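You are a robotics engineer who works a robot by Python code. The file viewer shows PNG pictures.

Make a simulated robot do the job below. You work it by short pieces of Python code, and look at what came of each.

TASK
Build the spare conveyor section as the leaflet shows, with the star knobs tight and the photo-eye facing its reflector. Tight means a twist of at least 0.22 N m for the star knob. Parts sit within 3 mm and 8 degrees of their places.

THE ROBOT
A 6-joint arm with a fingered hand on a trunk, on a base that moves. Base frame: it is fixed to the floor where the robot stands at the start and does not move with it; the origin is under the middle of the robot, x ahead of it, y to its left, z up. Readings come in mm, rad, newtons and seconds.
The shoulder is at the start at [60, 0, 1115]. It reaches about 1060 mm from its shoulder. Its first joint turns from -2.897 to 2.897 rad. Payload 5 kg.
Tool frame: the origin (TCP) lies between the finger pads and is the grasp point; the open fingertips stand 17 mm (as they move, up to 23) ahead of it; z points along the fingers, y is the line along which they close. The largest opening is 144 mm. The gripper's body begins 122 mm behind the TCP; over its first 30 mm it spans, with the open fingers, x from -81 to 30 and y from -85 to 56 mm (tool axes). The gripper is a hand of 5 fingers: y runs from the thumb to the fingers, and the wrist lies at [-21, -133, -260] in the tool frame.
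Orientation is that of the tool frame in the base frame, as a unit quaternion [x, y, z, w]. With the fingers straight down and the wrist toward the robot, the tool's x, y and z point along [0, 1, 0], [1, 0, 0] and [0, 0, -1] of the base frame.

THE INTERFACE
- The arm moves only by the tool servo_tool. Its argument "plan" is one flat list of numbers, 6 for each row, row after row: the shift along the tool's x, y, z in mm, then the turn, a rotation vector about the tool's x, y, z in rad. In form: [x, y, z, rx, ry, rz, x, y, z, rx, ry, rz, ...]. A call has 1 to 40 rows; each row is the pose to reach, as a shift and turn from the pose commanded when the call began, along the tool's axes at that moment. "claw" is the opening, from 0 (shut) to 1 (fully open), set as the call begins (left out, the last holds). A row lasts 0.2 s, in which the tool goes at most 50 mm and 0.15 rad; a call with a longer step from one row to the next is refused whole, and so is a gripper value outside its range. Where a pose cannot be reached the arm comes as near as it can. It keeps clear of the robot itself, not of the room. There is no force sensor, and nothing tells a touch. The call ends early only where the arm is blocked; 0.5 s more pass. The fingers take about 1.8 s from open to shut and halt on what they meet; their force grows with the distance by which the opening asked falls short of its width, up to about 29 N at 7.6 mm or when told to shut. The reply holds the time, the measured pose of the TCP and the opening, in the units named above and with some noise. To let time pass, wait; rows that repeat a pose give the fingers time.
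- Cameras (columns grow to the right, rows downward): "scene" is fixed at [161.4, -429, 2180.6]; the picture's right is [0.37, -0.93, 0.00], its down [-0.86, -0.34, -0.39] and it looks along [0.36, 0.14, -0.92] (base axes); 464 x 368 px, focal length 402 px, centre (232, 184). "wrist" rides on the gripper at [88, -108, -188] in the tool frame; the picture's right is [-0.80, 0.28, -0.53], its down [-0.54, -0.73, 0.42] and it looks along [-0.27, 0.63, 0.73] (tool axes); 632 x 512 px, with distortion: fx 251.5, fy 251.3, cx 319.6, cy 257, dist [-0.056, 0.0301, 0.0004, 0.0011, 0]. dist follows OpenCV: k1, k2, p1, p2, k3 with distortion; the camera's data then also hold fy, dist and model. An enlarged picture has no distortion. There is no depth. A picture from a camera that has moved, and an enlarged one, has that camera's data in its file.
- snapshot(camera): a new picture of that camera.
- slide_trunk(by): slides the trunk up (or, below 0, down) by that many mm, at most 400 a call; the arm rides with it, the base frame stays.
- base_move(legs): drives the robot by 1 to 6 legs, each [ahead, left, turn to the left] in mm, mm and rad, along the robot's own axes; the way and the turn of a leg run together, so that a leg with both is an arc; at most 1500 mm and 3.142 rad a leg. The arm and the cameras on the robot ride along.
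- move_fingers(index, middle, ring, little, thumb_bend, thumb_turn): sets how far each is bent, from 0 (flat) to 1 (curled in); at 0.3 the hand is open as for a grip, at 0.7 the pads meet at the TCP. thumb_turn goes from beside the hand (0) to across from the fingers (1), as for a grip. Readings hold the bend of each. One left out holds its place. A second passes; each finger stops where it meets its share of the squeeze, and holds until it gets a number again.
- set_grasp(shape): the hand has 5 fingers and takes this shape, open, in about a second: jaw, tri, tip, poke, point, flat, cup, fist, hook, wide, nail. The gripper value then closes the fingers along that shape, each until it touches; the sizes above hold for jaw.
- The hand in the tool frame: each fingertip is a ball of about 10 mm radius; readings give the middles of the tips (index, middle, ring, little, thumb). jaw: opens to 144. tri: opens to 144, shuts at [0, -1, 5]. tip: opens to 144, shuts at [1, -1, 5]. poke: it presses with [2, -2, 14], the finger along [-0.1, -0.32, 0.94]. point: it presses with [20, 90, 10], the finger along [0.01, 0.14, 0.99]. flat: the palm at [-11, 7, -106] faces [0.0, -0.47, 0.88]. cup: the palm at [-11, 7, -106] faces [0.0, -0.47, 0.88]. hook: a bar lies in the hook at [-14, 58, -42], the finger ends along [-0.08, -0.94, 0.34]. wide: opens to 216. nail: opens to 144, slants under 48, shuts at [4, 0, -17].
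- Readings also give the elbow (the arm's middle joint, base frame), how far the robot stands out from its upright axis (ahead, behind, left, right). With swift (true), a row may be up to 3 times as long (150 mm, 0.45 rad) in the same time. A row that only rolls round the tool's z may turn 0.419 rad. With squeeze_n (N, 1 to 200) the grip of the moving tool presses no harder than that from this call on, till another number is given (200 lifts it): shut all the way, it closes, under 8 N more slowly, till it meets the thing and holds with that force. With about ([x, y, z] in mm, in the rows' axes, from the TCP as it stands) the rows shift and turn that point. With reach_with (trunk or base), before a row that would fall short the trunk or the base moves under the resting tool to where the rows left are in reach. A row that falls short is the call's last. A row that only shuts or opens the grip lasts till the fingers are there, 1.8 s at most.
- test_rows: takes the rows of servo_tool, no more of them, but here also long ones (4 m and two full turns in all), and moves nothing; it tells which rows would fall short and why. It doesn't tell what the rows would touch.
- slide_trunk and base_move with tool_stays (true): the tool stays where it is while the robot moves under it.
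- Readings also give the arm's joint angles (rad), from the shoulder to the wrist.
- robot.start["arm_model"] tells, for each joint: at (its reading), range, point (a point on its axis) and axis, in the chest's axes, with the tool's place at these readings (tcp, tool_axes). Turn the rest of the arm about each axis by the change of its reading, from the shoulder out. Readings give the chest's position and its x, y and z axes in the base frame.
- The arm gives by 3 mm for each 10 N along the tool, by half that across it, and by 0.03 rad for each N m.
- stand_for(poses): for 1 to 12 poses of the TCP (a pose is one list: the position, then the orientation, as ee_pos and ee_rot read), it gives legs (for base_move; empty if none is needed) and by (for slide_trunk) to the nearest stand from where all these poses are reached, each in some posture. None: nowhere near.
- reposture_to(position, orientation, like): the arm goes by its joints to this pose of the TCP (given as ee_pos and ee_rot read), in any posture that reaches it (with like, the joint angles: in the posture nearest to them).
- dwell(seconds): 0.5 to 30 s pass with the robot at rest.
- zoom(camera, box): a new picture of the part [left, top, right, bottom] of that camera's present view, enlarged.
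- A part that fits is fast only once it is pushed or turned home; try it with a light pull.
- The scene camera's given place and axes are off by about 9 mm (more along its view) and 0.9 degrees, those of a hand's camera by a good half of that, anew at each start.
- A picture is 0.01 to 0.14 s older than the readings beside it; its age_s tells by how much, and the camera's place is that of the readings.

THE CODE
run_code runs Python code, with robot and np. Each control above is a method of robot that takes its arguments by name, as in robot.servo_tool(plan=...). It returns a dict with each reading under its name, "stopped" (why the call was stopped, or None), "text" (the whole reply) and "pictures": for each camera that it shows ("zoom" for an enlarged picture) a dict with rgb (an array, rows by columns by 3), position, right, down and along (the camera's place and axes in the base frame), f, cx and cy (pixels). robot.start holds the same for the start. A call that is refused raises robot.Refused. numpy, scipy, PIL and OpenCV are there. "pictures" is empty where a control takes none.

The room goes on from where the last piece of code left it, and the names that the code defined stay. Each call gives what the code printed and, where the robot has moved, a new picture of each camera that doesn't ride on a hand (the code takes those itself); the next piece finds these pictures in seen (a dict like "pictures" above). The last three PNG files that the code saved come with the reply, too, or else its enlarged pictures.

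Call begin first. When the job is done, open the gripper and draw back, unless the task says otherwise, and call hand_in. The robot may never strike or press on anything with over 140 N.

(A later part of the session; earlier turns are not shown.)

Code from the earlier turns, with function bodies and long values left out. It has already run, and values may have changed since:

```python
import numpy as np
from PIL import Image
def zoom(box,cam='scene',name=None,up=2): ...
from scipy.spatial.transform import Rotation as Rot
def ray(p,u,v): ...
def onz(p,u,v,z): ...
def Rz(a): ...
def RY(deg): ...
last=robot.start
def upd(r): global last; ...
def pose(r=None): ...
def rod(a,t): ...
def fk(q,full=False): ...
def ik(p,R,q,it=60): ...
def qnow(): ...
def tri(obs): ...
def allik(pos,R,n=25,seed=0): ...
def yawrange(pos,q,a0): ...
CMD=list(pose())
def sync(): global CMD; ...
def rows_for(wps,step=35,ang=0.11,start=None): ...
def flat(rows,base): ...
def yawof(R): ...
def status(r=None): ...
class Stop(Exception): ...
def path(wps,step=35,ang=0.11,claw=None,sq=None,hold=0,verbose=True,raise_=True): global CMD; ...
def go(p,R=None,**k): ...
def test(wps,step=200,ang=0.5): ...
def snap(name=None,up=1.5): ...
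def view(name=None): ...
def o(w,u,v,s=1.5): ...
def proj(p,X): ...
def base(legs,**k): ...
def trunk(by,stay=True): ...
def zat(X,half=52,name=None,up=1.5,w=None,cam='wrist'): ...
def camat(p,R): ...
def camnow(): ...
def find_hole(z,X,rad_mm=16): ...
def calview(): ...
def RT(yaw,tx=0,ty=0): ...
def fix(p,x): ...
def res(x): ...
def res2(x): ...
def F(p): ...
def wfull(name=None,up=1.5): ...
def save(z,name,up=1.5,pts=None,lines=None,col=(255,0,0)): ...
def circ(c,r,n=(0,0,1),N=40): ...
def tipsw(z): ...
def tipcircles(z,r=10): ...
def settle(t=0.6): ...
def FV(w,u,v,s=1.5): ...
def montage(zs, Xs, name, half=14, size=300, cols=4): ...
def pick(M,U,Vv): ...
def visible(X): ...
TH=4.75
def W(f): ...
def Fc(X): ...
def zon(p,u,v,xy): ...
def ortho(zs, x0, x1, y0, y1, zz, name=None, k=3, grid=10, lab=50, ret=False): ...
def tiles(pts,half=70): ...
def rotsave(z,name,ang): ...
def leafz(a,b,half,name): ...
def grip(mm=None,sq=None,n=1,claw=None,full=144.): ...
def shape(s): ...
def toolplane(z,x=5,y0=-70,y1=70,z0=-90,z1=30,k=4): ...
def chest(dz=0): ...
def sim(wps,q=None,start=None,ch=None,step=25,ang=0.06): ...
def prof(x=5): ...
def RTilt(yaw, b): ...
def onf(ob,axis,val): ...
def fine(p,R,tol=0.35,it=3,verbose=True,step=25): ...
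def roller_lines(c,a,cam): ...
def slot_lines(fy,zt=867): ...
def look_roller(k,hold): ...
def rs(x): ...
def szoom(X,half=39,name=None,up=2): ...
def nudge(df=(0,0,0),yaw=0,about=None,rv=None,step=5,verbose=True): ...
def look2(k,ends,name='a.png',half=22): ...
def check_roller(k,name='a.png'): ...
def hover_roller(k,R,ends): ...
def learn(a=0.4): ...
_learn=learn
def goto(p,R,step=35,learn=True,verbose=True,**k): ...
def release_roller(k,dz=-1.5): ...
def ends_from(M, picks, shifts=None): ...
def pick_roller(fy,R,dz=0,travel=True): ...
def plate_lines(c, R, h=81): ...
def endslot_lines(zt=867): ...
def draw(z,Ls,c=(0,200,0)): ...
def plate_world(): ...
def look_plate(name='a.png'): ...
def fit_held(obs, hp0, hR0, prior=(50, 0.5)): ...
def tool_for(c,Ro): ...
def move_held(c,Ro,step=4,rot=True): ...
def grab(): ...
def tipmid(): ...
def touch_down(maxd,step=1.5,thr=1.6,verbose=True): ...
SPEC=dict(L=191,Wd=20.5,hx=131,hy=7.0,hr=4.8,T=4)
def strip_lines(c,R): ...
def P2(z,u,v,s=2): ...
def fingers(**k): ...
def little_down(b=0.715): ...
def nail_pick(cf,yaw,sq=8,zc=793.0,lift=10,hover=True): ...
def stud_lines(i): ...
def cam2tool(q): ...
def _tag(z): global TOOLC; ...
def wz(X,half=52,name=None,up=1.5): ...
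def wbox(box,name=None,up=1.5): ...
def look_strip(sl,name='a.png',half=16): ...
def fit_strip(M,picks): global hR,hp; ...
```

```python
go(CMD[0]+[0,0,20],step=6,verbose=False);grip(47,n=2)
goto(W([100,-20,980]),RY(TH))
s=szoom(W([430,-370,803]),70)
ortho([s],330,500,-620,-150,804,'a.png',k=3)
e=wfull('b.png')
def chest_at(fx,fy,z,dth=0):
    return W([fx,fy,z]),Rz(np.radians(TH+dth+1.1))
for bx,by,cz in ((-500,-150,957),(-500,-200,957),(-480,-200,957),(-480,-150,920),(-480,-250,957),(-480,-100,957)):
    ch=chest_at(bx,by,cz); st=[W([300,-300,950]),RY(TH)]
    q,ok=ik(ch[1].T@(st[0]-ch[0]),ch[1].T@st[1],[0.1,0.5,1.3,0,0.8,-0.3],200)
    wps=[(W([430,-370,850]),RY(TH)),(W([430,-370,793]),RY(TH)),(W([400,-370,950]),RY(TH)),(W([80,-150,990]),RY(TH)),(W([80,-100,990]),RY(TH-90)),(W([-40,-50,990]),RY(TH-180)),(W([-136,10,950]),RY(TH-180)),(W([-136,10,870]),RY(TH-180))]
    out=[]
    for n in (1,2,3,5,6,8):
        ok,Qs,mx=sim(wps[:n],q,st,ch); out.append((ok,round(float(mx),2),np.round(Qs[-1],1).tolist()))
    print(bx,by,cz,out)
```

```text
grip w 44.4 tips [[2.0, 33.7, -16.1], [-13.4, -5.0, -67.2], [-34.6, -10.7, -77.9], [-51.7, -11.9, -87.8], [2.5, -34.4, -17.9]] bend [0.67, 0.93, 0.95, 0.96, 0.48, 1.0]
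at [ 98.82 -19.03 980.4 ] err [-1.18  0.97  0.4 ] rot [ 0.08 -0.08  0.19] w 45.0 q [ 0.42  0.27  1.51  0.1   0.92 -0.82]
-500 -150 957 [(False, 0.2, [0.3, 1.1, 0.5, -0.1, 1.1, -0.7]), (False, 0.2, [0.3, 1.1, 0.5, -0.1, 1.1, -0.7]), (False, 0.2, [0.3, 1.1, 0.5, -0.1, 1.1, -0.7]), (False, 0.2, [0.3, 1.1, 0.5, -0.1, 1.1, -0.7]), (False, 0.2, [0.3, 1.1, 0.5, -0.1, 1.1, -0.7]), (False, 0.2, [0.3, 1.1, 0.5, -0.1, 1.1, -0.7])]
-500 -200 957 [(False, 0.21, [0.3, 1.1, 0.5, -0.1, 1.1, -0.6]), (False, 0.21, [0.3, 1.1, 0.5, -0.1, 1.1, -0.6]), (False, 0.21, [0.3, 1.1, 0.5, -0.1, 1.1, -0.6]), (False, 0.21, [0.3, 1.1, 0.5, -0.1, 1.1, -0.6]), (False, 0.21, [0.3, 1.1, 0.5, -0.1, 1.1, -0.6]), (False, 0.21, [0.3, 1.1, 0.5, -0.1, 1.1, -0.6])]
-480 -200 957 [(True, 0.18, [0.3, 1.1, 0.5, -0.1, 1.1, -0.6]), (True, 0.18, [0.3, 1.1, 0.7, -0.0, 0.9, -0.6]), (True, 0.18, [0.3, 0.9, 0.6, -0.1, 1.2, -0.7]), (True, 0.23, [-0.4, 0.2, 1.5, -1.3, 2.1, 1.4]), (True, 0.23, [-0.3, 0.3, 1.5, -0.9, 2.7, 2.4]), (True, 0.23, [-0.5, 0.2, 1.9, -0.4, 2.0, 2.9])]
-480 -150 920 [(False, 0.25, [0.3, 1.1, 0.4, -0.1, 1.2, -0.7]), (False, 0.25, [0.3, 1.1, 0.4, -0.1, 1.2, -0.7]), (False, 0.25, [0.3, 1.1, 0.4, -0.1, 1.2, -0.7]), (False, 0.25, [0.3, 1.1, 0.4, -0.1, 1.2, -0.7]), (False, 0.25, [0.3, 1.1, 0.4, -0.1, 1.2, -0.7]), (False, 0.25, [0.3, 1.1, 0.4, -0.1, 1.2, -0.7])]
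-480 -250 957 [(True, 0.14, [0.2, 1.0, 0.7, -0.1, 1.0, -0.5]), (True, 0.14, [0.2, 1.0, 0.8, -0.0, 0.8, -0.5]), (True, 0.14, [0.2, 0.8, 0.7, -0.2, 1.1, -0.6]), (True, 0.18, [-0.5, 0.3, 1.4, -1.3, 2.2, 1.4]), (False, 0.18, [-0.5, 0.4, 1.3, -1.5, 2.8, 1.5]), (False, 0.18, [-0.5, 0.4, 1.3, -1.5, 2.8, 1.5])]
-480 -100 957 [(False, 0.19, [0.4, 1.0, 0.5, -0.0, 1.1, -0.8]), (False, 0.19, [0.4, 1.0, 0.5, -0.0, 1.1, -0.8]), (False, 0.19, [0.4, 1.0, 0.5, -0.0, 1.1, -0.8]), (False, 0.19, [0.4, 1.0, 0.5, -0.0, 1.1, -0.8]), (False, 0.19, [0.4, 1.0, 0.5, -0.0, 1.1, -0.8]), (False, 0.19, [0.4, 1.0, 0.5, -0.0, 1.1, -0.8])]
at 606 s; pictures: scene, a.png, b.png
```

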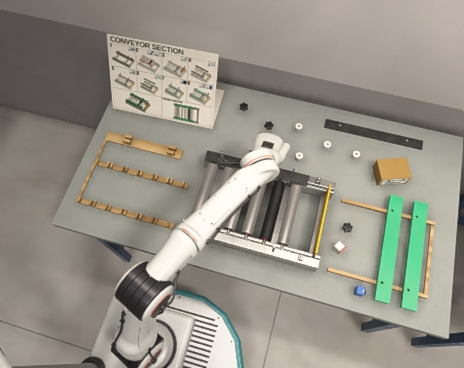

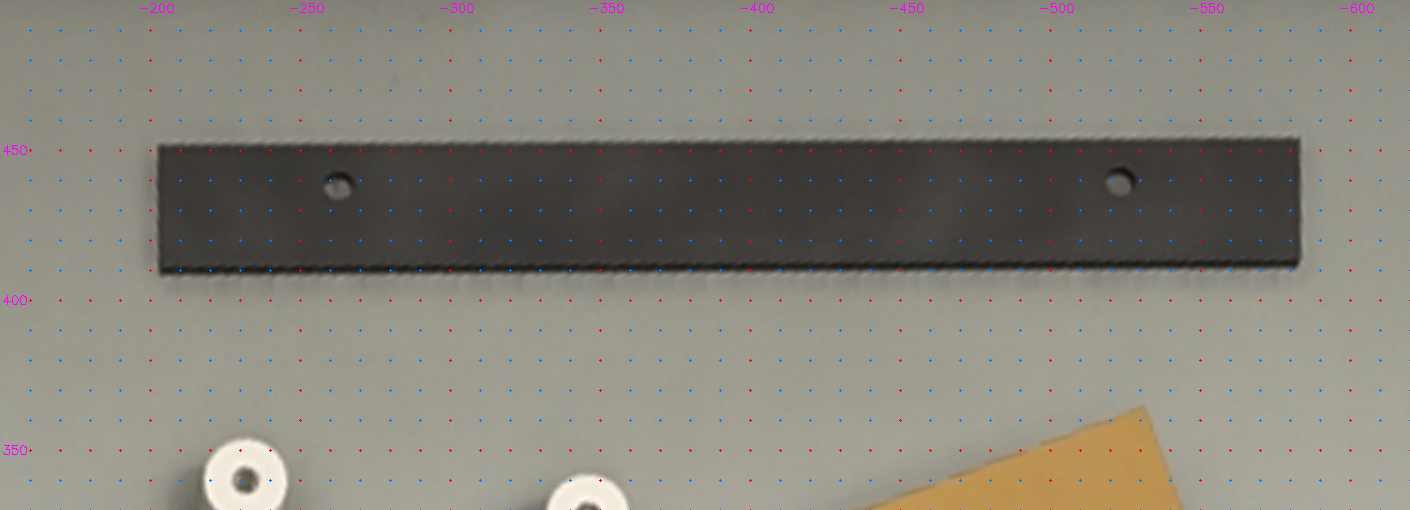

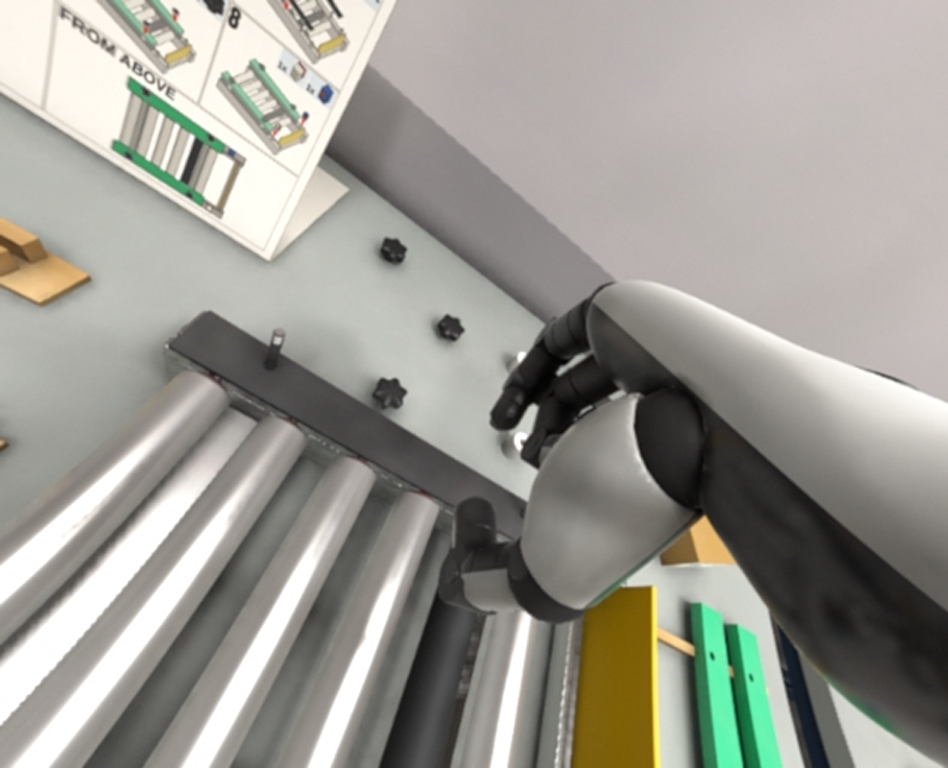

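```python
def basef(): return Fc([*last['robot x, y, heading'][:2],0])[:2]
def base_to(fx,fy,stay=False):
    x,y,h=last['robot x, y, heading']; dv=(W([fx,fy,0])-[x,y,0])@Rz(h); dh=np.radians(TH+0.7)-h
    kw={'tool_stays':True} if stay else {}
    r=base([[float(dv[0]),float(dv[1]),float(dh if abs(dh)>0.015 else 0)]],**kw); print('base',basef()); return r
goto(W([20,100,1030]),RY(TH),verbose=False)
base_to(-596,-340)
base_to(-495,-340)
goto(W([380,-440,930]),RY(TH))
e=wfull('b.png')
k=tiles(W([[432,y,803] for y in (-220,-300,-400)]),60)
goto(W([390,-420,900]),RY(TH-10))
e2=wfull();k2=tiles(W([[432,y,803] for y in (-220,-300,-400)]),60)
Image.fromarray(np.vstack([ortho([e]+k,380,480,-620,-150,804,k=3),ortho([e2]+k2,380,480,-620,-150,804,k=3)])).save('a.png')
```

```text
[58.4, -674.7, 0.1] None
t 611.2 p [ 674.9 -689.9 1029. ] yaw 4.8 err [0. 0. 0.] [0. 0. 0.] w 45.0 q [ 0.24 -0.06  1.78 -0.06  0.93 -0.55] chest z 956.9 
base [-594.32 -353.08]
[156.1, -647.3, 0.101] None
t 612.6 p [ 772.2 -668.5 1030.3] yaw 4.5 err [0. 0. 0.] [0. 0. 0.] w 45.0 q [ 0.24 -0.06  1.78 -0.06  0.93 -0.55] chest z 957.6 
base [-494.68 -333.86]
at [ 378.36 -440.82  928.7 ] err [-1.64 -0.82 -1.3 ] rot [ 0.08  0.08 -0.05] w 45.0 q [ 0.2   0.8   0.83 -0.13  1.03 -0.52]
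at [ 391.09 -420.41  900.3 ] err [ 1.09 -0.41  0.3 ] rot [-0.07  0.09  0.22] w 45.0 q [ 0.14  0.81  0.89 -0.29  0.93 -0.18]
at 618 s; pictures: scene, b.png, a.png
```

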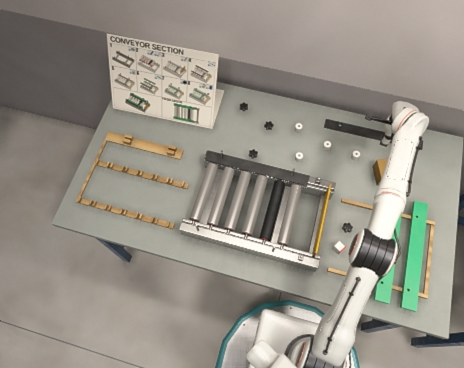

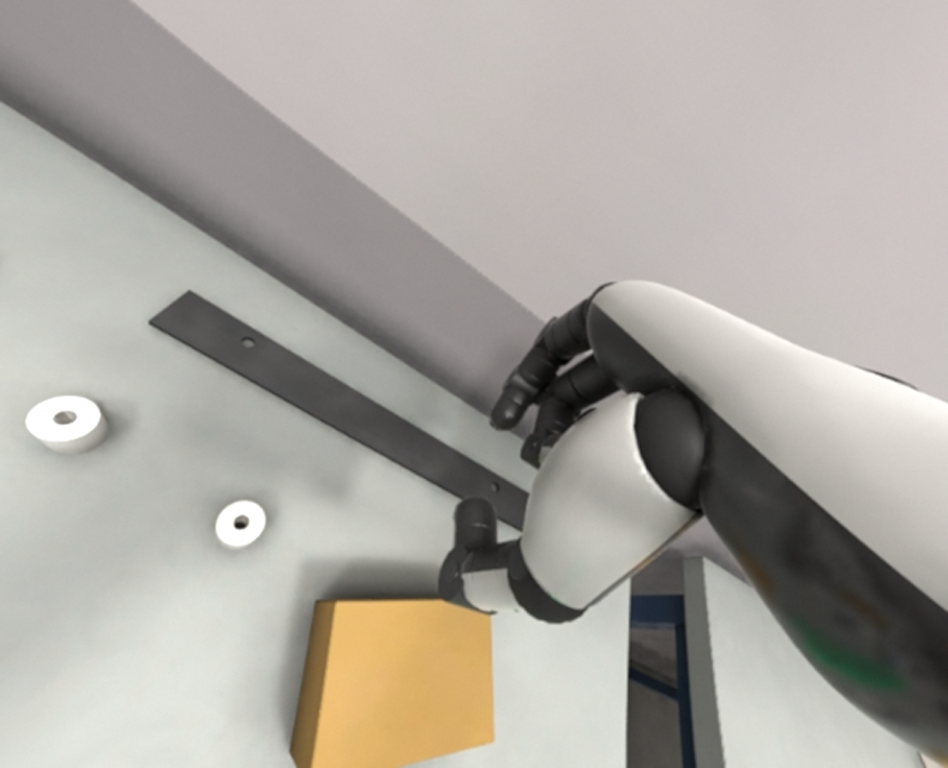

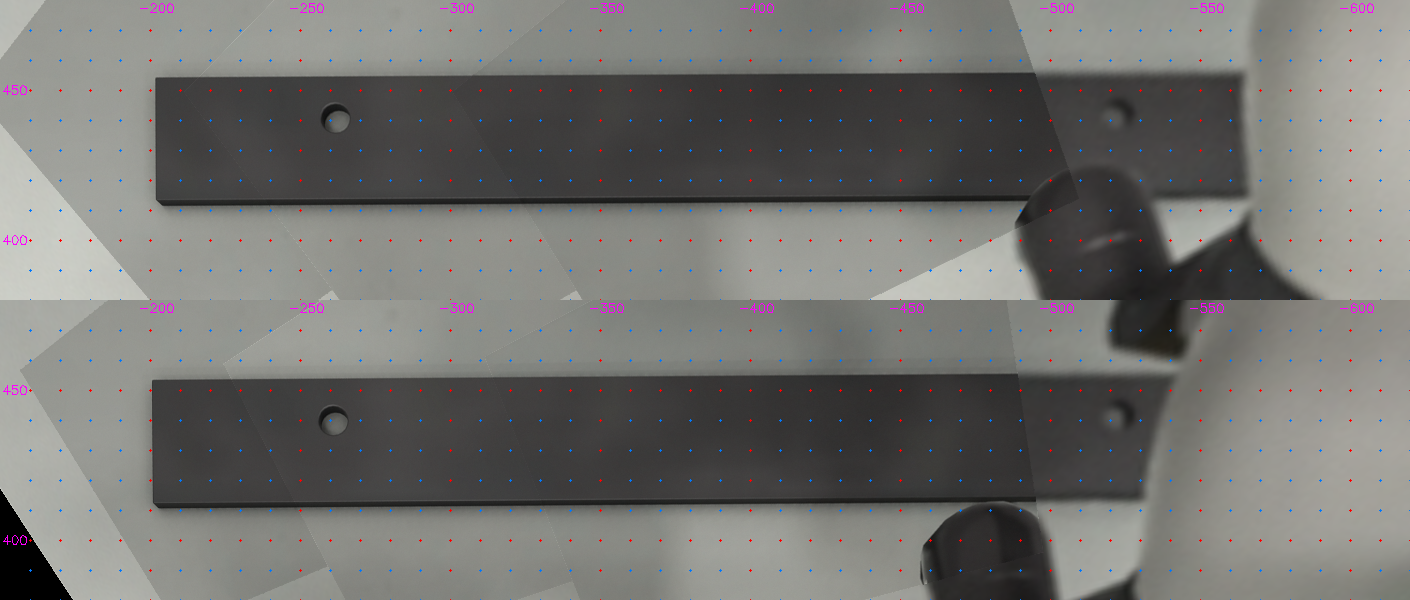

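```python
SPEC['L']=190.7
nail_pick((434.2,-401.0),TH+0.37,sq=8,zc=792.3,lift=12)
hp,hR=np.array([12,1,-7.]),np.eye(3)
z=wbox([60,130,540,470]);c,R=plate_world();save(z,'b.png',up=1.5,lines=strip_lines(c,R))
def little_down():
    for i in range(45):
        r=upd(robot.move_fingers(little=0.718,ring=0.84));t=r['fingertips']
        if t[3][2]>-21.5 or t[0][1]-t[4][1]<52: break
    print(i,r['bend'][2:4],t[0],t[4],t[2],t[3])
little_down()
z=wbox([60,130,540,470]);c,R=plate_world();save(z,'a.png',up=1.5,lines=strip_lines(c,R))
```

```text
at [ 434.77 -403.17  839.5 ] err [-0.65  0.53 -0.5 ] rot [-0.25 -0.23 -0.01] w 45.0 q [ 0.14  1.06  0.59 -0.16  0.98 -0.44]
at [ 433.9  -402.79  803.2 ] err [-1.52  0.9   0.2 ] rot [ 0.24 -0.09  0.07] w 45.0 q [ 0.14  1.07  0.65 -0.12  0.9  -0.43]
t 622.3 p [1090.4 -640.5  794.1] yaw 5.2 err [ 1.61 -0.63  1.8 ] [ 0.09 -0.24  0.07] w 45.0 q [ 0.14  1.09  0.66 -0.11  0.88 -0.42] chest z 957.4 
grip w 35.7 tips [[2.6, 25.9, -16.7], [-11.5, -4.1, -70.4], [-34.9, -10.0, -81.2], [-51.2, -11.2, -89.6], [1.9, -29.6, -18.1]] bend [0.71, 0.95, 0.96, 0.97, 0.48, 1.0]
[[3.2, 26.4, -16.2], [-11.9, -3.8, -80.7], [-35.8, -8.4, -91.0], [-52.1, -8.0, -98.2], [3.3, -29.1, -17.0]]
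28 [0.84, 0.72] [3.2, 26.4, -16.2] [3.3, -29.1, -17.0] [-35.4, -22.3, -42.1] [-57.3, 6.7, -20.7]
at 651 s; pictures: scene, b.png, a.png
```

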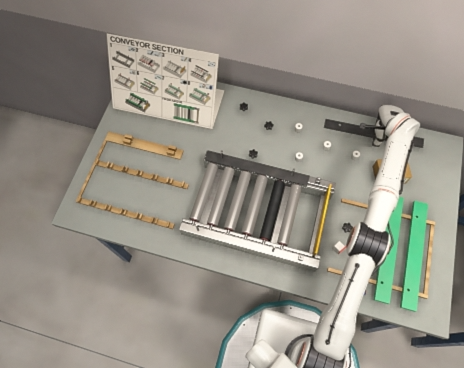

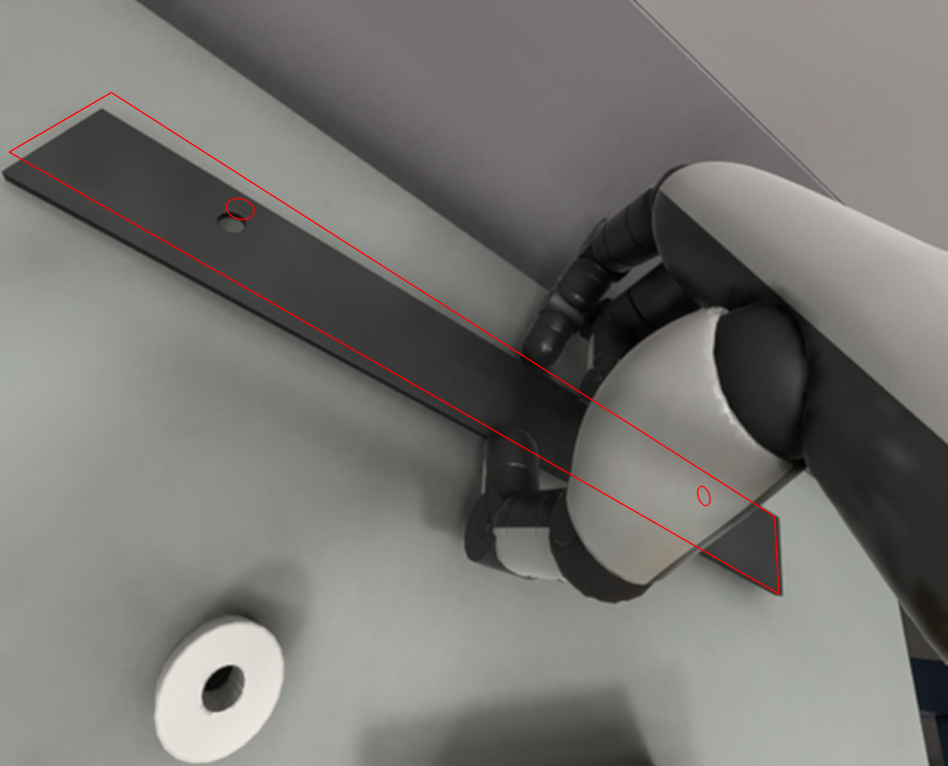

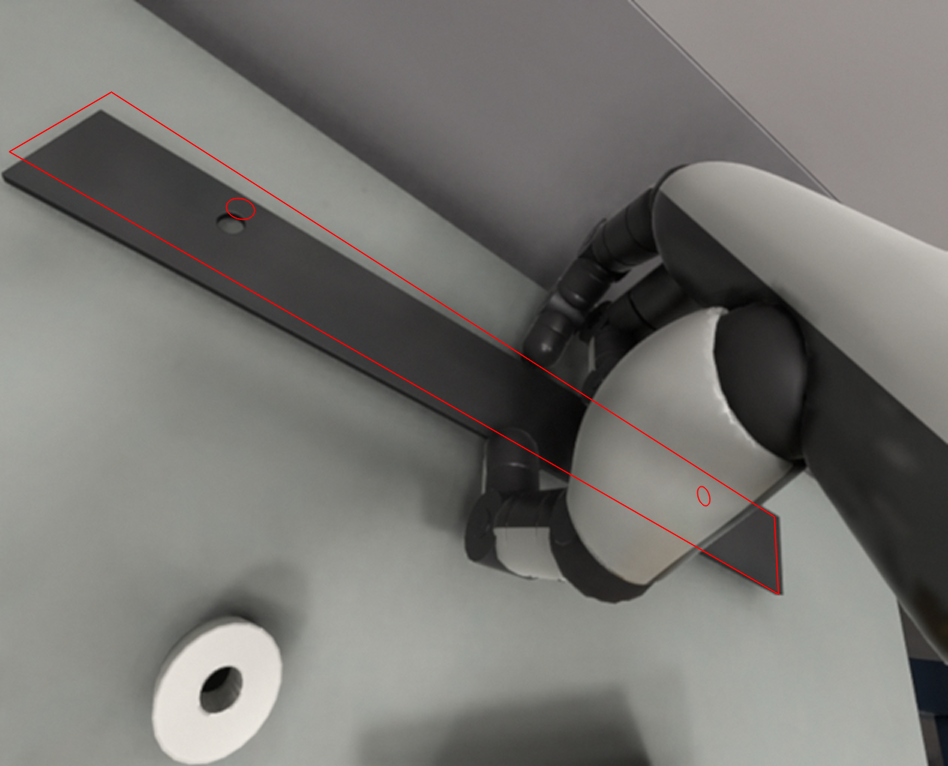

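```python
for i in range(2): r=upd(robot.move_fingers(little=0.716,ring=0.84))
go(CMD[0]+[0,0,30],step=3.5);settle(1.5);print(last['fingertips'])
z=wbox([50,130,540,470]);c,R=plate_world();save(z,'a.png',up=2,lines=strip_lines(c,R))
```

```text
t 655.0 p [1089.8 -640.8  833.7] yaw 5.1 err [ 1.01 -0.93 -0.6 ] [-0.01  0.16 -0.01] w 40.6 q [ 0.14  1.09  0.55 -0.16  1.01 -0.44] chest z 957.3 
[[3.2, 26.4, -16.2], [-11.7, -4.3, -83.0], [-35.4, -22.3, -42.1], [-57.7, 10.0, -19.5], [2.4, -29.7, -16.8]]
at 656 s; pictures: scene, a.png
```

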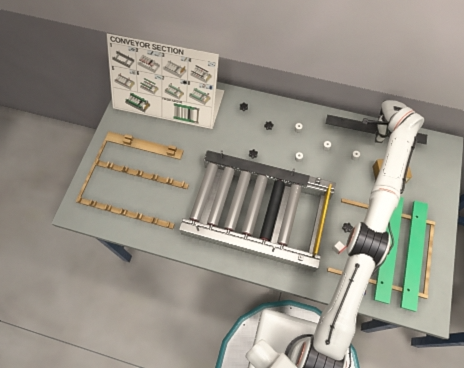

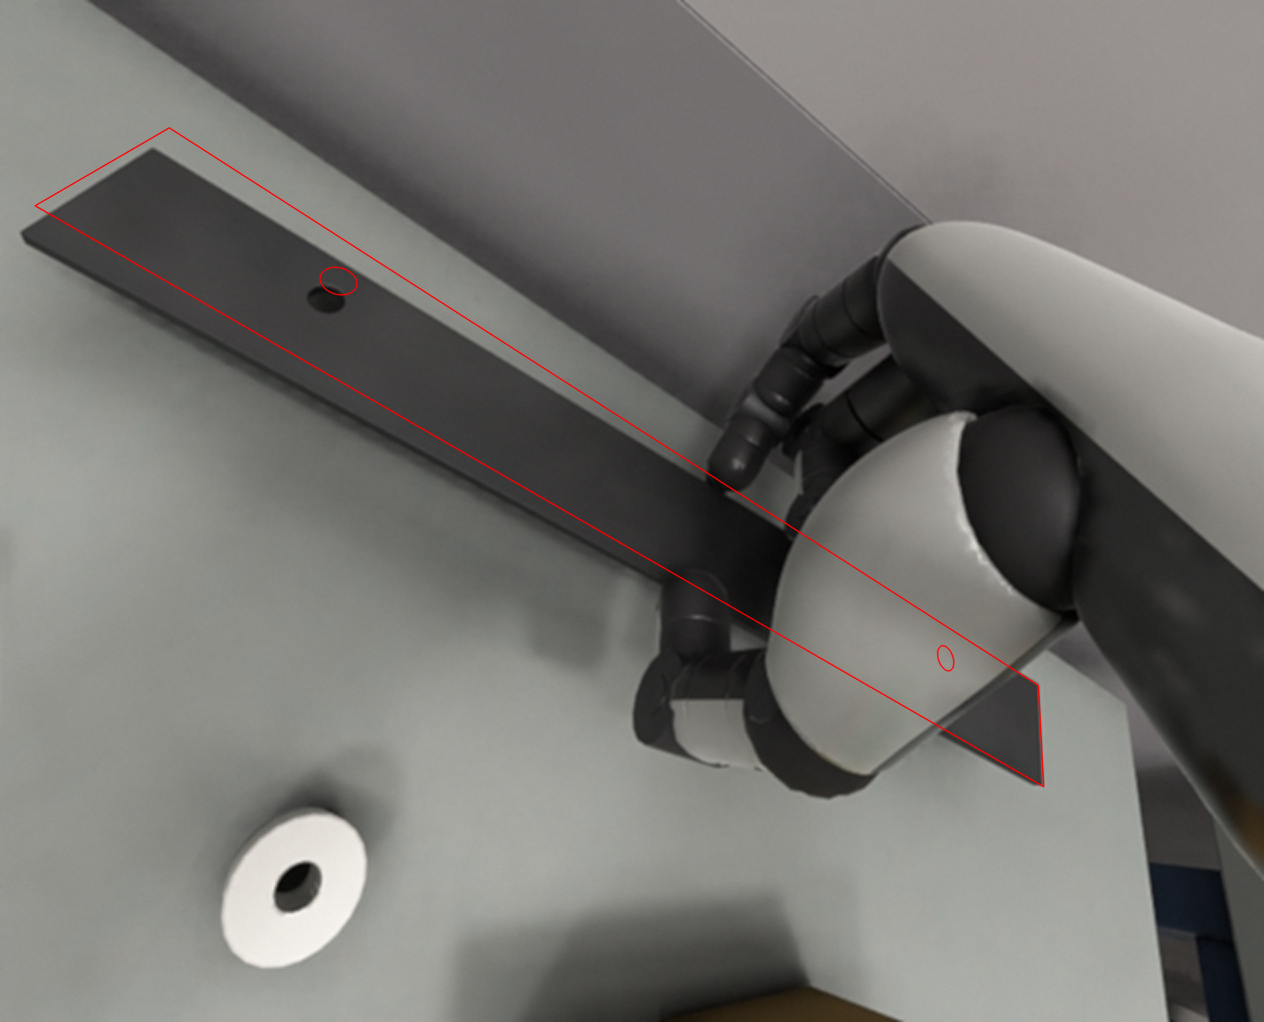

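```python
hp,hR=fit_held([((190.7,20.5,0),P2(z,153,148)),((190.7,-20.5,0),P2(z,20,233)),((131,7,0),P2(z,326,299)),((-190.7,20.5,0),P2(z,1039,686)),((-190.7,-20.5,0),P2(z,1044,784))],hp,hR,prior=(3,0.5))
wps=[(W([415,-404,870]),RY(TH)),(W([385,-404,915]),RY(TH)),(W([330,-380,955]),RY(TH)),(W([20,-20,955]),RY(TH)),(W([20,-20,895]),RY(TH))]
ok,Qs,mx=sim(wps);print(ok,mx,Qs[:,2].min(),Qs[-1])
for bx,by in ((-560,0),(-590,-30),(-560,60),(-520,0)):
    ch=chest_at(bx,by,957); st=[W([20,-20,895]),RY(TH)]
    q,ok=ik(ch[1].T@(st[0]-ch[0]),ch[1].T@st[1],[0.1,0.2,1.8,0,0.6,-0.3],200)
    w2=[(W([20,-20,960]),RY(TH)),(W([-40,0,960]),RY(TH-90)),(W([-60,10,960]),RY(TH-180)),(W([-136,12,940]),RY(TH-180)),(W([-136,12,870]),RY(TH-180))]
    ok,Qs,mx=sim(w2,q,st,ch);print(bx,by,q,ok,mx,Qs.min(0),Qs.max(0))
```

```text
res [ 0.06  0.11 -0.05  0.04  0.21 -0.23 -0.06 -0.89 -0.05  0.76]
held [12.16 -1.46 -6.6 ] [-0.98 -0.85 -0.91]
True 0.11422821553998663 0.552 [-0.72  0.03  2.02 -0.89  0.82  0.97]
-560 0 [ 0.13 -0.09  2.15  0.03  0.52 -0.36] True 0.1334087401489434 [-0.27 -0.19  1.42 -1.23  0.52 -0.37] [0.13 0.37 2.15 0.03 2.65 2.47]
-590 -30 [ 0.05 -0.01  2.07 -0.08  0.51 -0.2 ] True 0.1313210534997587 [-0.31 -0.1   1.28 -1.29  0.51 -0.24] [ 0.05  0.47  2.07 -0.08  2.77  2.49]
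-560 60 [ 0.28 -0.06  2.12  0.21  0.56 -0.66] True 0.13222264210727508 [-0.14 -0.19  1.42 -1.23  0.56 -0.66] [0.28 0.37 2.12 0.21 2.65 2.36]
-520 0 [ 0.14 -0.2   2.26  0.04  0.52 -0.39] True 0.1355248747957838 [-0.3  -0.31  1.58 -1.2   0.52 -0.39] [0.14 0.25 2.26 0.04 2.55 2.49]
at 656 s; pictures: none, as the robot has not moved
```

```python
def held_ok(lo=52):
    t=np.array(last['fingertips']);g=t[0,1]-t[4,1];print('gap %.1f'%g); assert g>lo
path(wps[:3],step=10);held_ok()
path(wps[3:4],step=14);held_ok()
path(wps[4:],step=10);held_ok()
wbox([50,130,540,470],'b.png')
base_to(-550,-150,stay=True);held_ok()
base_to(-550,20,stay=True);held_ok()
z=wbox([50,130,540,470]);c,R=plate_world();save(z,'a.png',up=2,lines=strip_lines(c,R))
```

```text
t 660.7 p [ 982.5 -626.2  953.3] yaw 5.1 err [ 0.73 -1.21 -1.7 ] [0.   0.   0.36] w 40.6 q [ 0.13  0.57  1.14 -0.14  0.92 -0.41] chest z 957.3 
gap 56.1
t 668.6 p [ 642.7 -292.5  954.6] yaw 5.3 err [-0.33 -0.6  -0.4 ] [-0.01  0.16  0.52] w 40.6 q [-0.71 -0.02  1.92 -0.83  0.95  0.78] chest z 957.1 
gap 56.1
t 670.3 p [ 642.8 -293.8  896.8] yaw 5.3 err [-0.23 -1.9   1.8 ] [-0.01  0.16  0.52] w 40.6 q [-0.71  0.03  2.01 -0.88  0.81  0.95] chest z 957.1 
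gap 56.1
[84.7, -470.0, 0.102] None
t 674.7 p [ 642.3 -293.6  897.1] yaw 4.7 err [0. 0. 0.] [0. 0. 0.] w 40.6 q [-0.26 -0.08  2.13 -0.5   0.56  0.4 ] chest z 958.7 
base [-551.16 -151.26]
gap 56.1
[68.6, -302.6, 0.101] None
t 678.9 p [ 641.7 -293.4  894.6] yaw 4.7 err [0. 0. 0.] [0. 0. 0.] w 40.6 q [ 0.19 -0.11  2.16  0.09  0.53 -0.48] chest z 957.6 
base [-553.34   16.9 ]
gap 56.1
at 679 s; pictures: scene, b.png, a.png
```

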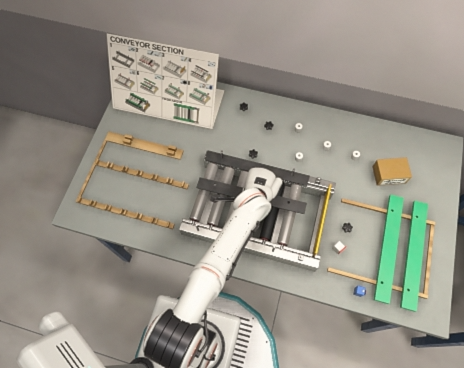

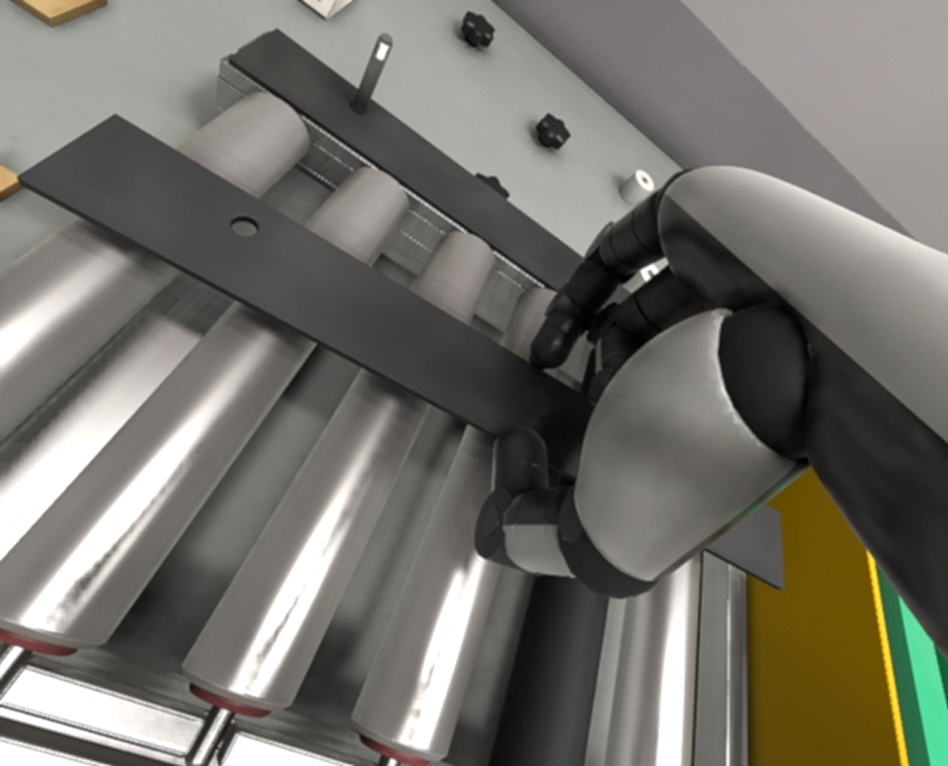

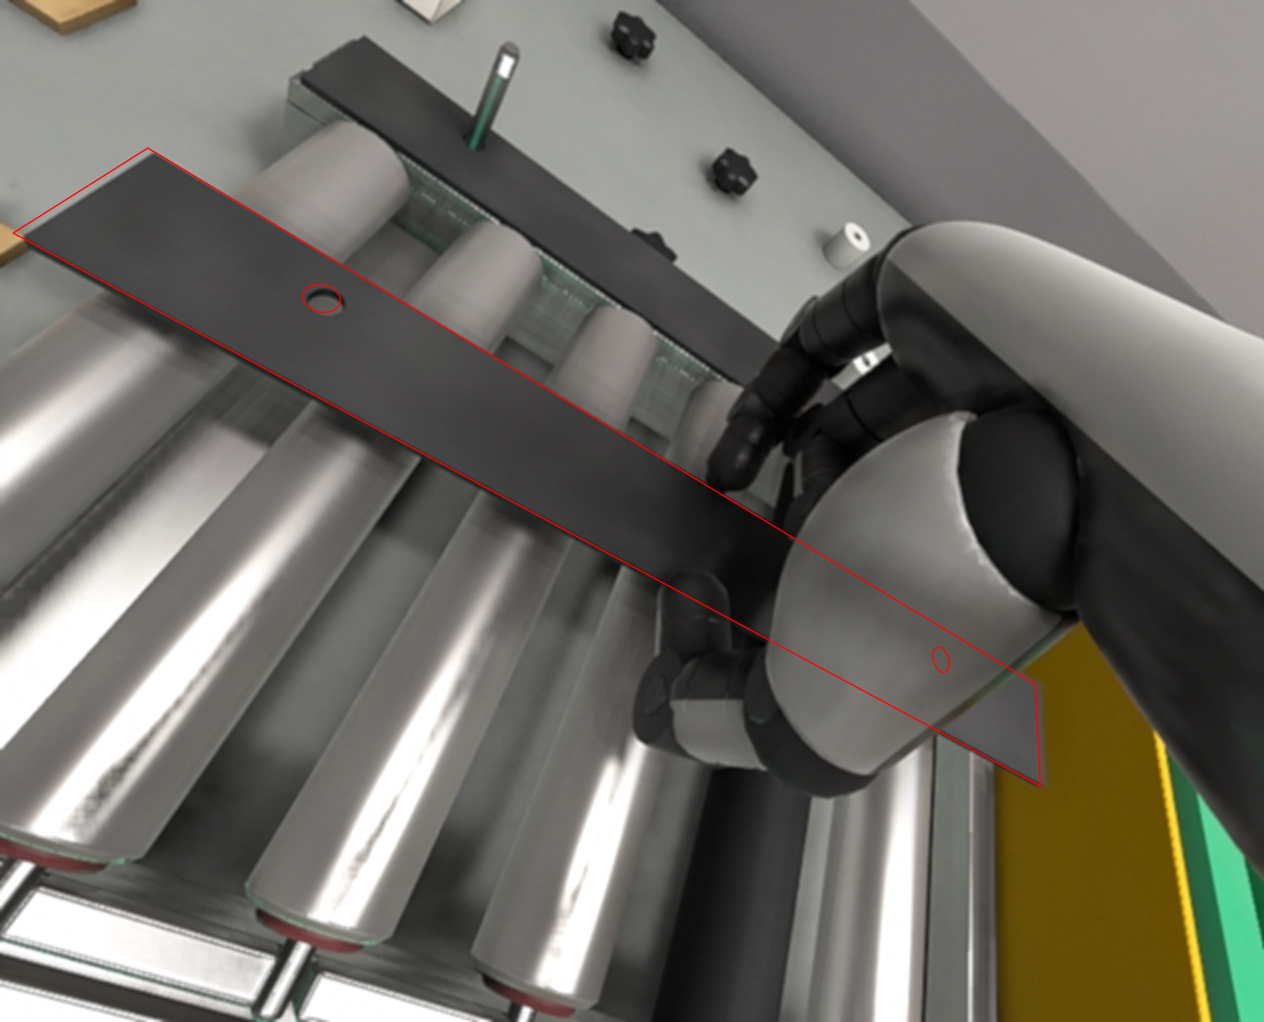

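```python
w2=[(W([10,-15,955]),RY(TH)),(W([-40,0,955]),RY(TH-90)),(W([-60,10,955]),RY(TH-179))]
print(test(w2,step=60,ang=0.3).split('\n')[0])
path(w2,step=10,ang=0.05);held_ok();settle();_learn()
Rn=RY(TH-180)
goto(*tool_for(W([-136.3,0.0,943]),Rn),step=8,ang=0.03);held_ok()
M=look_strip((3,2))
```

```text
every row is in reach
t 694.4 p [ 559.9 -268.7  954.9] yaw -174.1 err [-0.92 -0.08 -0.1 ] [-0.34  0.31  0.16] w 29.4 q [-0.01  0.34  1.47 -1.06  2.6   2.08] chest z 957.6 
gap 44.4
Traceback (most recent call last):
  File "code107", line 3, in <module>
    path(w2,step=10,ang=0.05);held_ok();settle();_learn()
                              ~~~~~~~^^
  File "code106", line 2, in held_ok
    t=np.array(last['fingertips']);g=t[0,1]-t[4,1];print('gap %.1f'%g); assert g>lo
                                                                               ^^^^
AssertionError
at 694 s; pictures: scene
```

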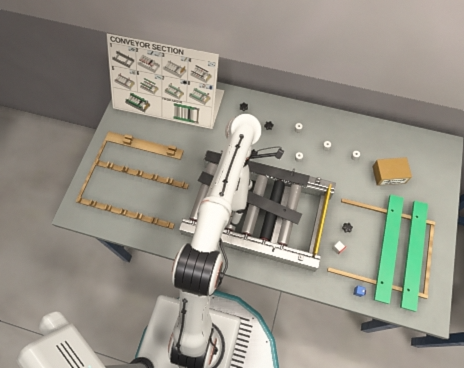

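```python
grip(47,n=2)
path([(W([-60,10,1020]),RY(TH-179)),(W([-60,150,1030]),RY(TH-90)),(W([-80,330,1030]),RY(TH-30))],verbose=False);settle()
s1=szoom(W([0,80,880]),55);s2=szoom(W([0,-120,880]),55)
ortho([s1,s2],-180,180,-300,230,885,'a.png',k=2.5)
e=wfull('b.png')
```

```text
grip w 44.5 tips [[2.6, 34.7, -16.2], [-12.8, -4.7, -67.3], [-34.7, -11.5, -77.9], [-52.1, -12.0, -87.5], [2.3, -35.0, -18.0]] bend [0.67, 0.93, 0.95, 0.96, 0.48, 1.0]
at 698 s; pictures: scene, a.png, b.png
```

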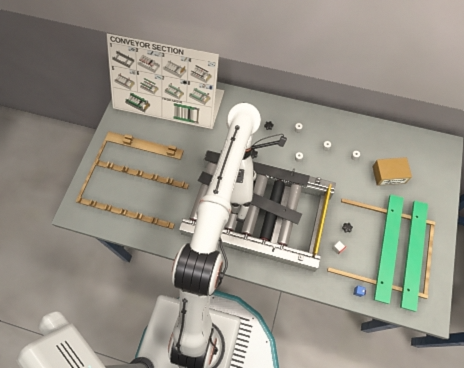

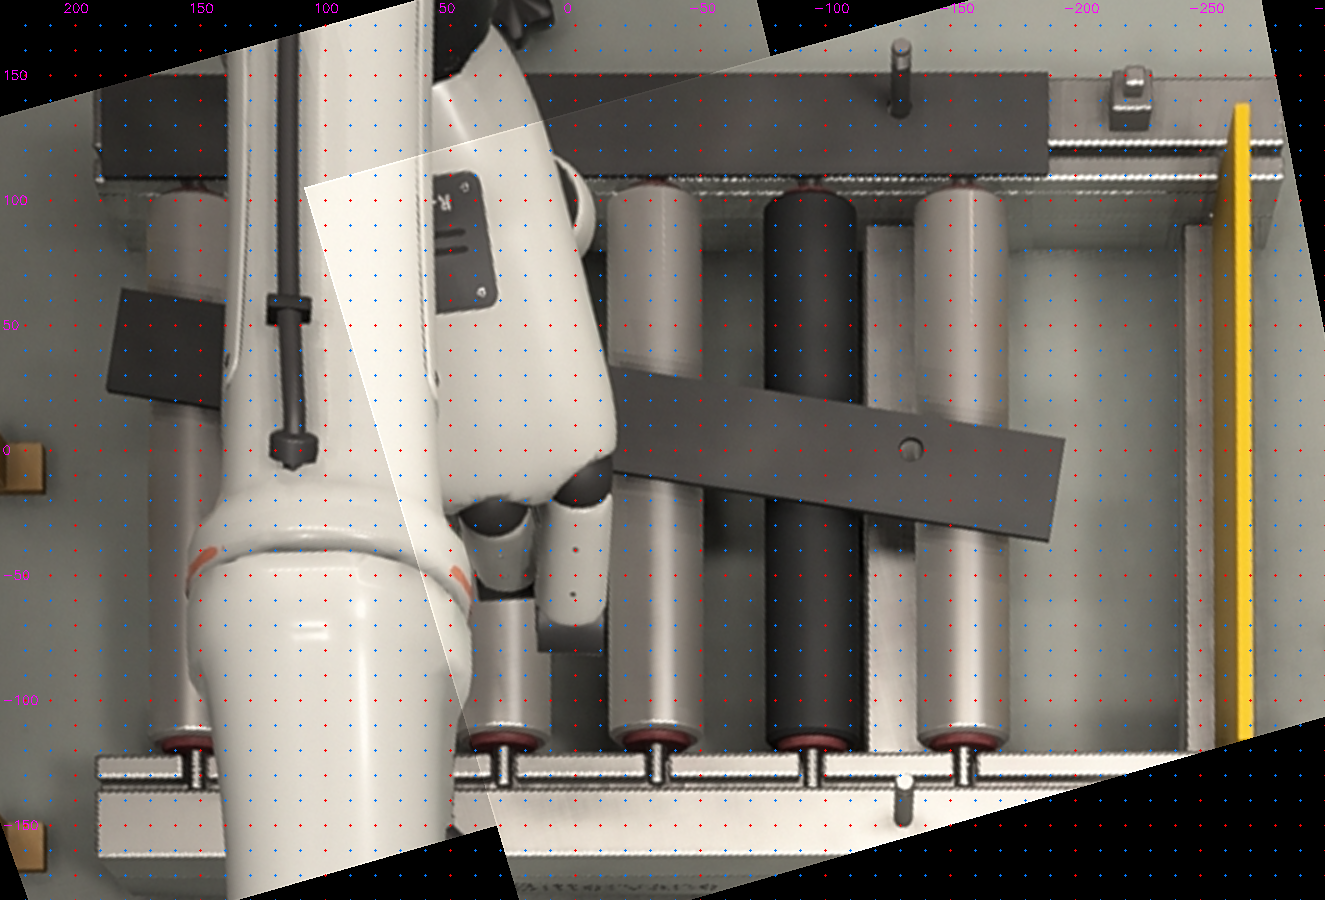

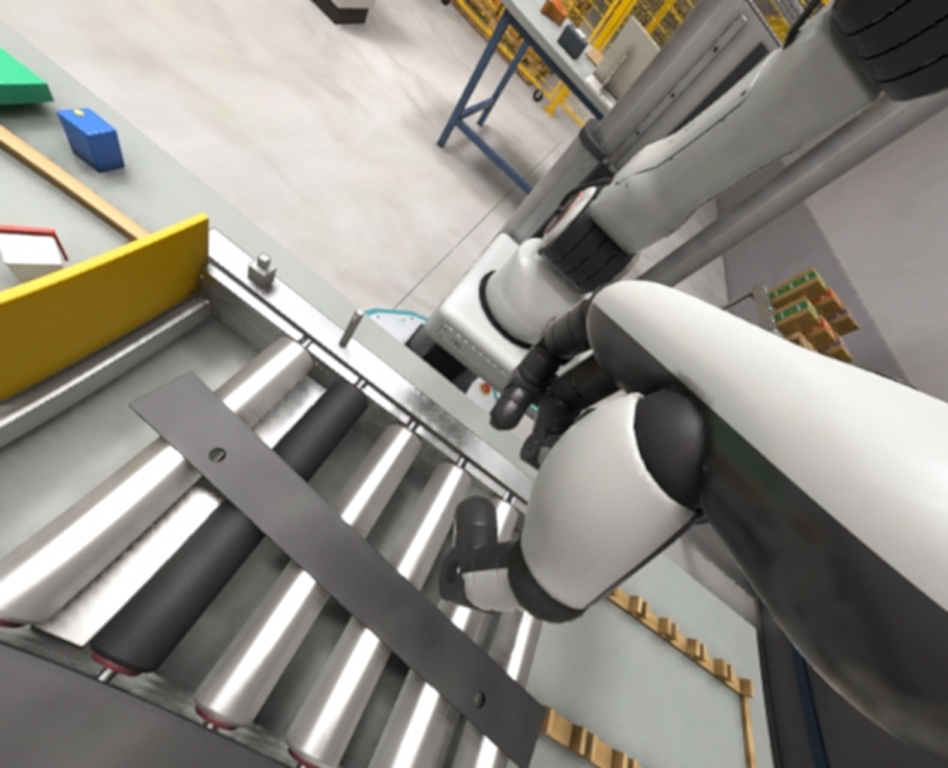

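```python
print(last['text']); sync()
r=upd(robot.servo_tool(plan=[0,0,0,0,0,0])); print(r['text']); status()
```

```text
t: 697.8
ee_pos: [573.7, -279.7, 996.3]
ee_rot: [0.775, -0.632, 0.005, -0.004]
width: 44.5
shape: nail
bend: [0.67, 0.93, 0.95, 0.96, 0.48, 1.0]
fingertips: [[2.6, 34.7, -16.2], [-12.8, -4.7, -67.3], [-34.8, -9.8, -77.9], [-52.1, -12.0, -87.5], [2.3, -35.0, -18.0]]
joint angles: [-0.007, 0.344, 0.0, 1.367, -1.361, 2.861, 1.738]
elbow: [283.6, -278.3, 1279.3]
trunk travel left (down, up): [-367.0, 223.0]
robot x, y, heading: [68.6, -302.7, 0.101]
stands out: [691.0, 319.0, 319.0, 319.0]
chest position: [72.0, -299.3, 957.6]
chest axes: [[0.9949, 0.1013, -0.001], [-0.1013, 0.9949, -0.0004], [0.001, 0.0005, 1.0]]
t: 698.2
ee_pos: [573.7, -279.7, 996.4]
ee_rot: [0.775, -0.632, 0.005, -0.004]
width: 44.5
shape: nail
bend: [0.67, 0.93, 0.95, 0.96, 0.48, 1.0]
fingertips: [[2.6, 34.7, -16.2], [-12.8, -4.7, -67.3], [-34.8, -9.8, -77.9], [-52.1, -12.0, -87.5], [2.3, -35.0, -18.0]]
joint angles: [-0.007, 0.344, 0.0, 1.367, -1.361, 2.861, 1.738]
elbow: [285.9, -277.7, 1278.3]
joints allow a turn about the tool's z of: [0.0, -4.887]
trunk travel left (down, up): [-367.0, 223.0]
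robot x, y, heading: [68.6, -302.7, 0.101]
stands out: [691.0, 319.0, 319.0, 319.0]
chest position: [72.0, -299.3, 957.6]
chest axes: [[0.9949, 0.1013, -0.001], [-0.1013, 0.9949, -0.0004], [0.001, 0.0005, 1.0]]
t 698.2 p [ 573.7 -279.7  996.4] yaw -168.4 err [0.  0.  0.1] [0. 0. 0.] w 44.5 q [-0.01  0.34  1.37 -1.36  2.86  1.74] chest z 957.6
at 698 s; pictures: scene
```

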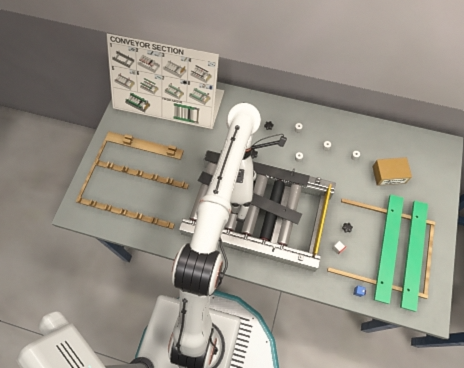

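```python
_path=path
def path(wps,step=35,ang=0.11,check=True,**k):
    moving=any(np.linalg.norm(np.array(w[0])-CMD[0])>15 or Rot.from_matrix(w[1]@CMD[1].T).magnitude()>0.08 for w in wps)
    if check and moving:
        ok,Qs,mx=sim(wps)
        if not ok or mx>0.4: raise Stop('model says unreachable or singular: %s %s %s'%(ok,mx,Qs[-1]))
    r=_path(wps,step=step,ang=ang,**k)
    p,R=pose()
    if 'short' in r['text'] or np.linalg.norm(p-CMD[0])>25 or Rot.from_matrix(R@CMD[1].T).magnitude()>0.1:
        print(r['text']); sync(); raise Stop('fell short')
    return r
path([(W([-60,10,960]),RY(TH-170)),(W([-60,0,960]),RY(TH-90)),(W([-40,-40,980]),RY(TH-9))],check=False,verbose=False)
shape('tri');grip(60,n=2)
goto(W([-10,-60,960]),RY(TH-9))
k=tiles(W([[40,140,885],[20,0,885],[0,-140,885]]),70);e=wfull()
s1=szoom(W([0,80,880]),55);s2=szoom(W([0,-120,880]),55)
Image.fromarray(np.vstack([ortho([s1,s2],-50,90,-230,220,885,k=3),ortho([e]+k,-50,90,-230,220,885,k=3)])).save('a.png')
```

```text
tri 132.3 [[11.0, 78.8, 5.4], [-12.6, 72.4, 6.7], [-34.8, -9.8, -77.9], [-52.1, -12.0, -87.5], [0.5, -80.7, 2.6]] [0.32, 0.36, 0.95, 0.96, 0.33, 0.97]
grip w 60.0 tips [[11.1, 38.9, 5.4], [-12.7, 39.8, 5.5], [-34.8, -9.8, -77.9], [-50.8, -11.0, -87.8], [0.2, -41.4, 3.8]] bend [0.54, 0.53, 0.95, 0.96, 0.53, 1.0]
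at [ -9.33 -62.32 960.8 ] err [ 0.67 -2.32  0.8 ] rot [-0.16  0.02  0.2 ] w 60.1 q [ 0.25 -0.24  2.12 -0.1   0.72 -0.32]
at 709 s; pictures: scene, a.png
```

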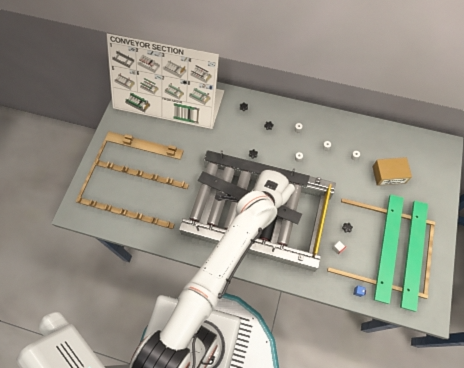

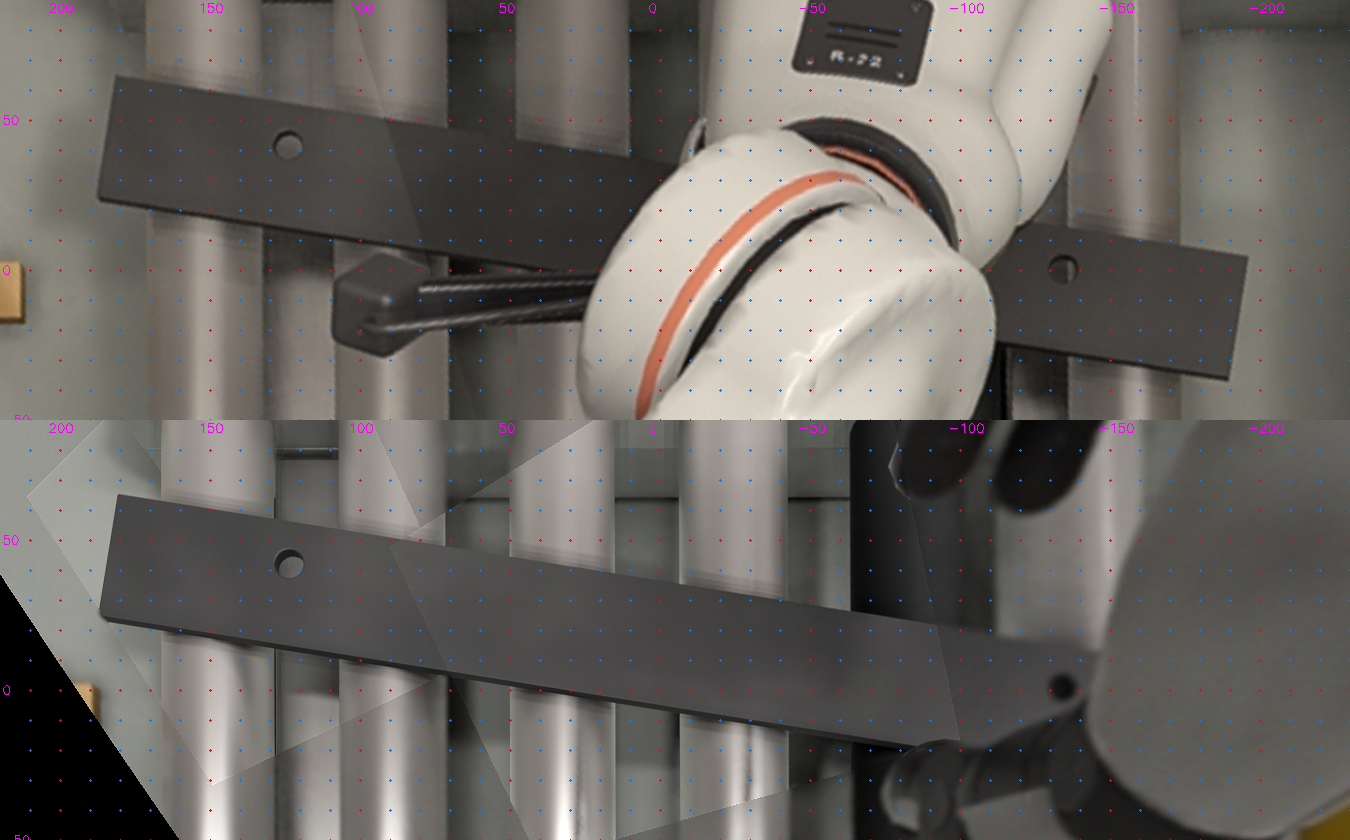

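```python
Rt=RTilt(TH-9.1,-3)
cs=W([14.4,-4.0,885]); pg=cs+RY(TH-9.1)@[10,0,0]
grip(52,n=2)
p=pg-Rt@[0,0,5.5]
goto(p+[0,0,25],Rt,step=15);goto(p+[0,0,7],Rt,step=6)
touch_down(10,step=1.5,thr=1.3)
wbox([220,200,420,380],'a.png');
```

```text
grip w 52.9 tips [[12.1, 35.8, 6.3], [-12.9, 36.2, 4.7], [-34.8, -9.8, -77.9], [-52.5, -11.9, -88.1], [0.4, -36.7, 3.9]] bend [0.55, 0.55, 0.95, 0.96, 0.55, 1.0]
at [ 15.47   6.76 915.3 ] err [-0.22  0.84 -0.19] rot [-0.11  0.18  0.21] w 52.8 q [ 0.05 -0.19  2.21 -0.32  0.51  0.13]
at [ 14.78   4.41 896.7 ] err [-0.92 -1.51 -0.79] rot [-0.11  0.18  0.21] w 52.8 q [ 0.06 -0.17  2.24 -0.32  0.45  0.17]
cmd z 895.7 z 897.0 lag 1.3 [12.1 35.8  6.3] [  0.4 -36.7   3.9]
at 715 s; pictures: scene, a.png
```

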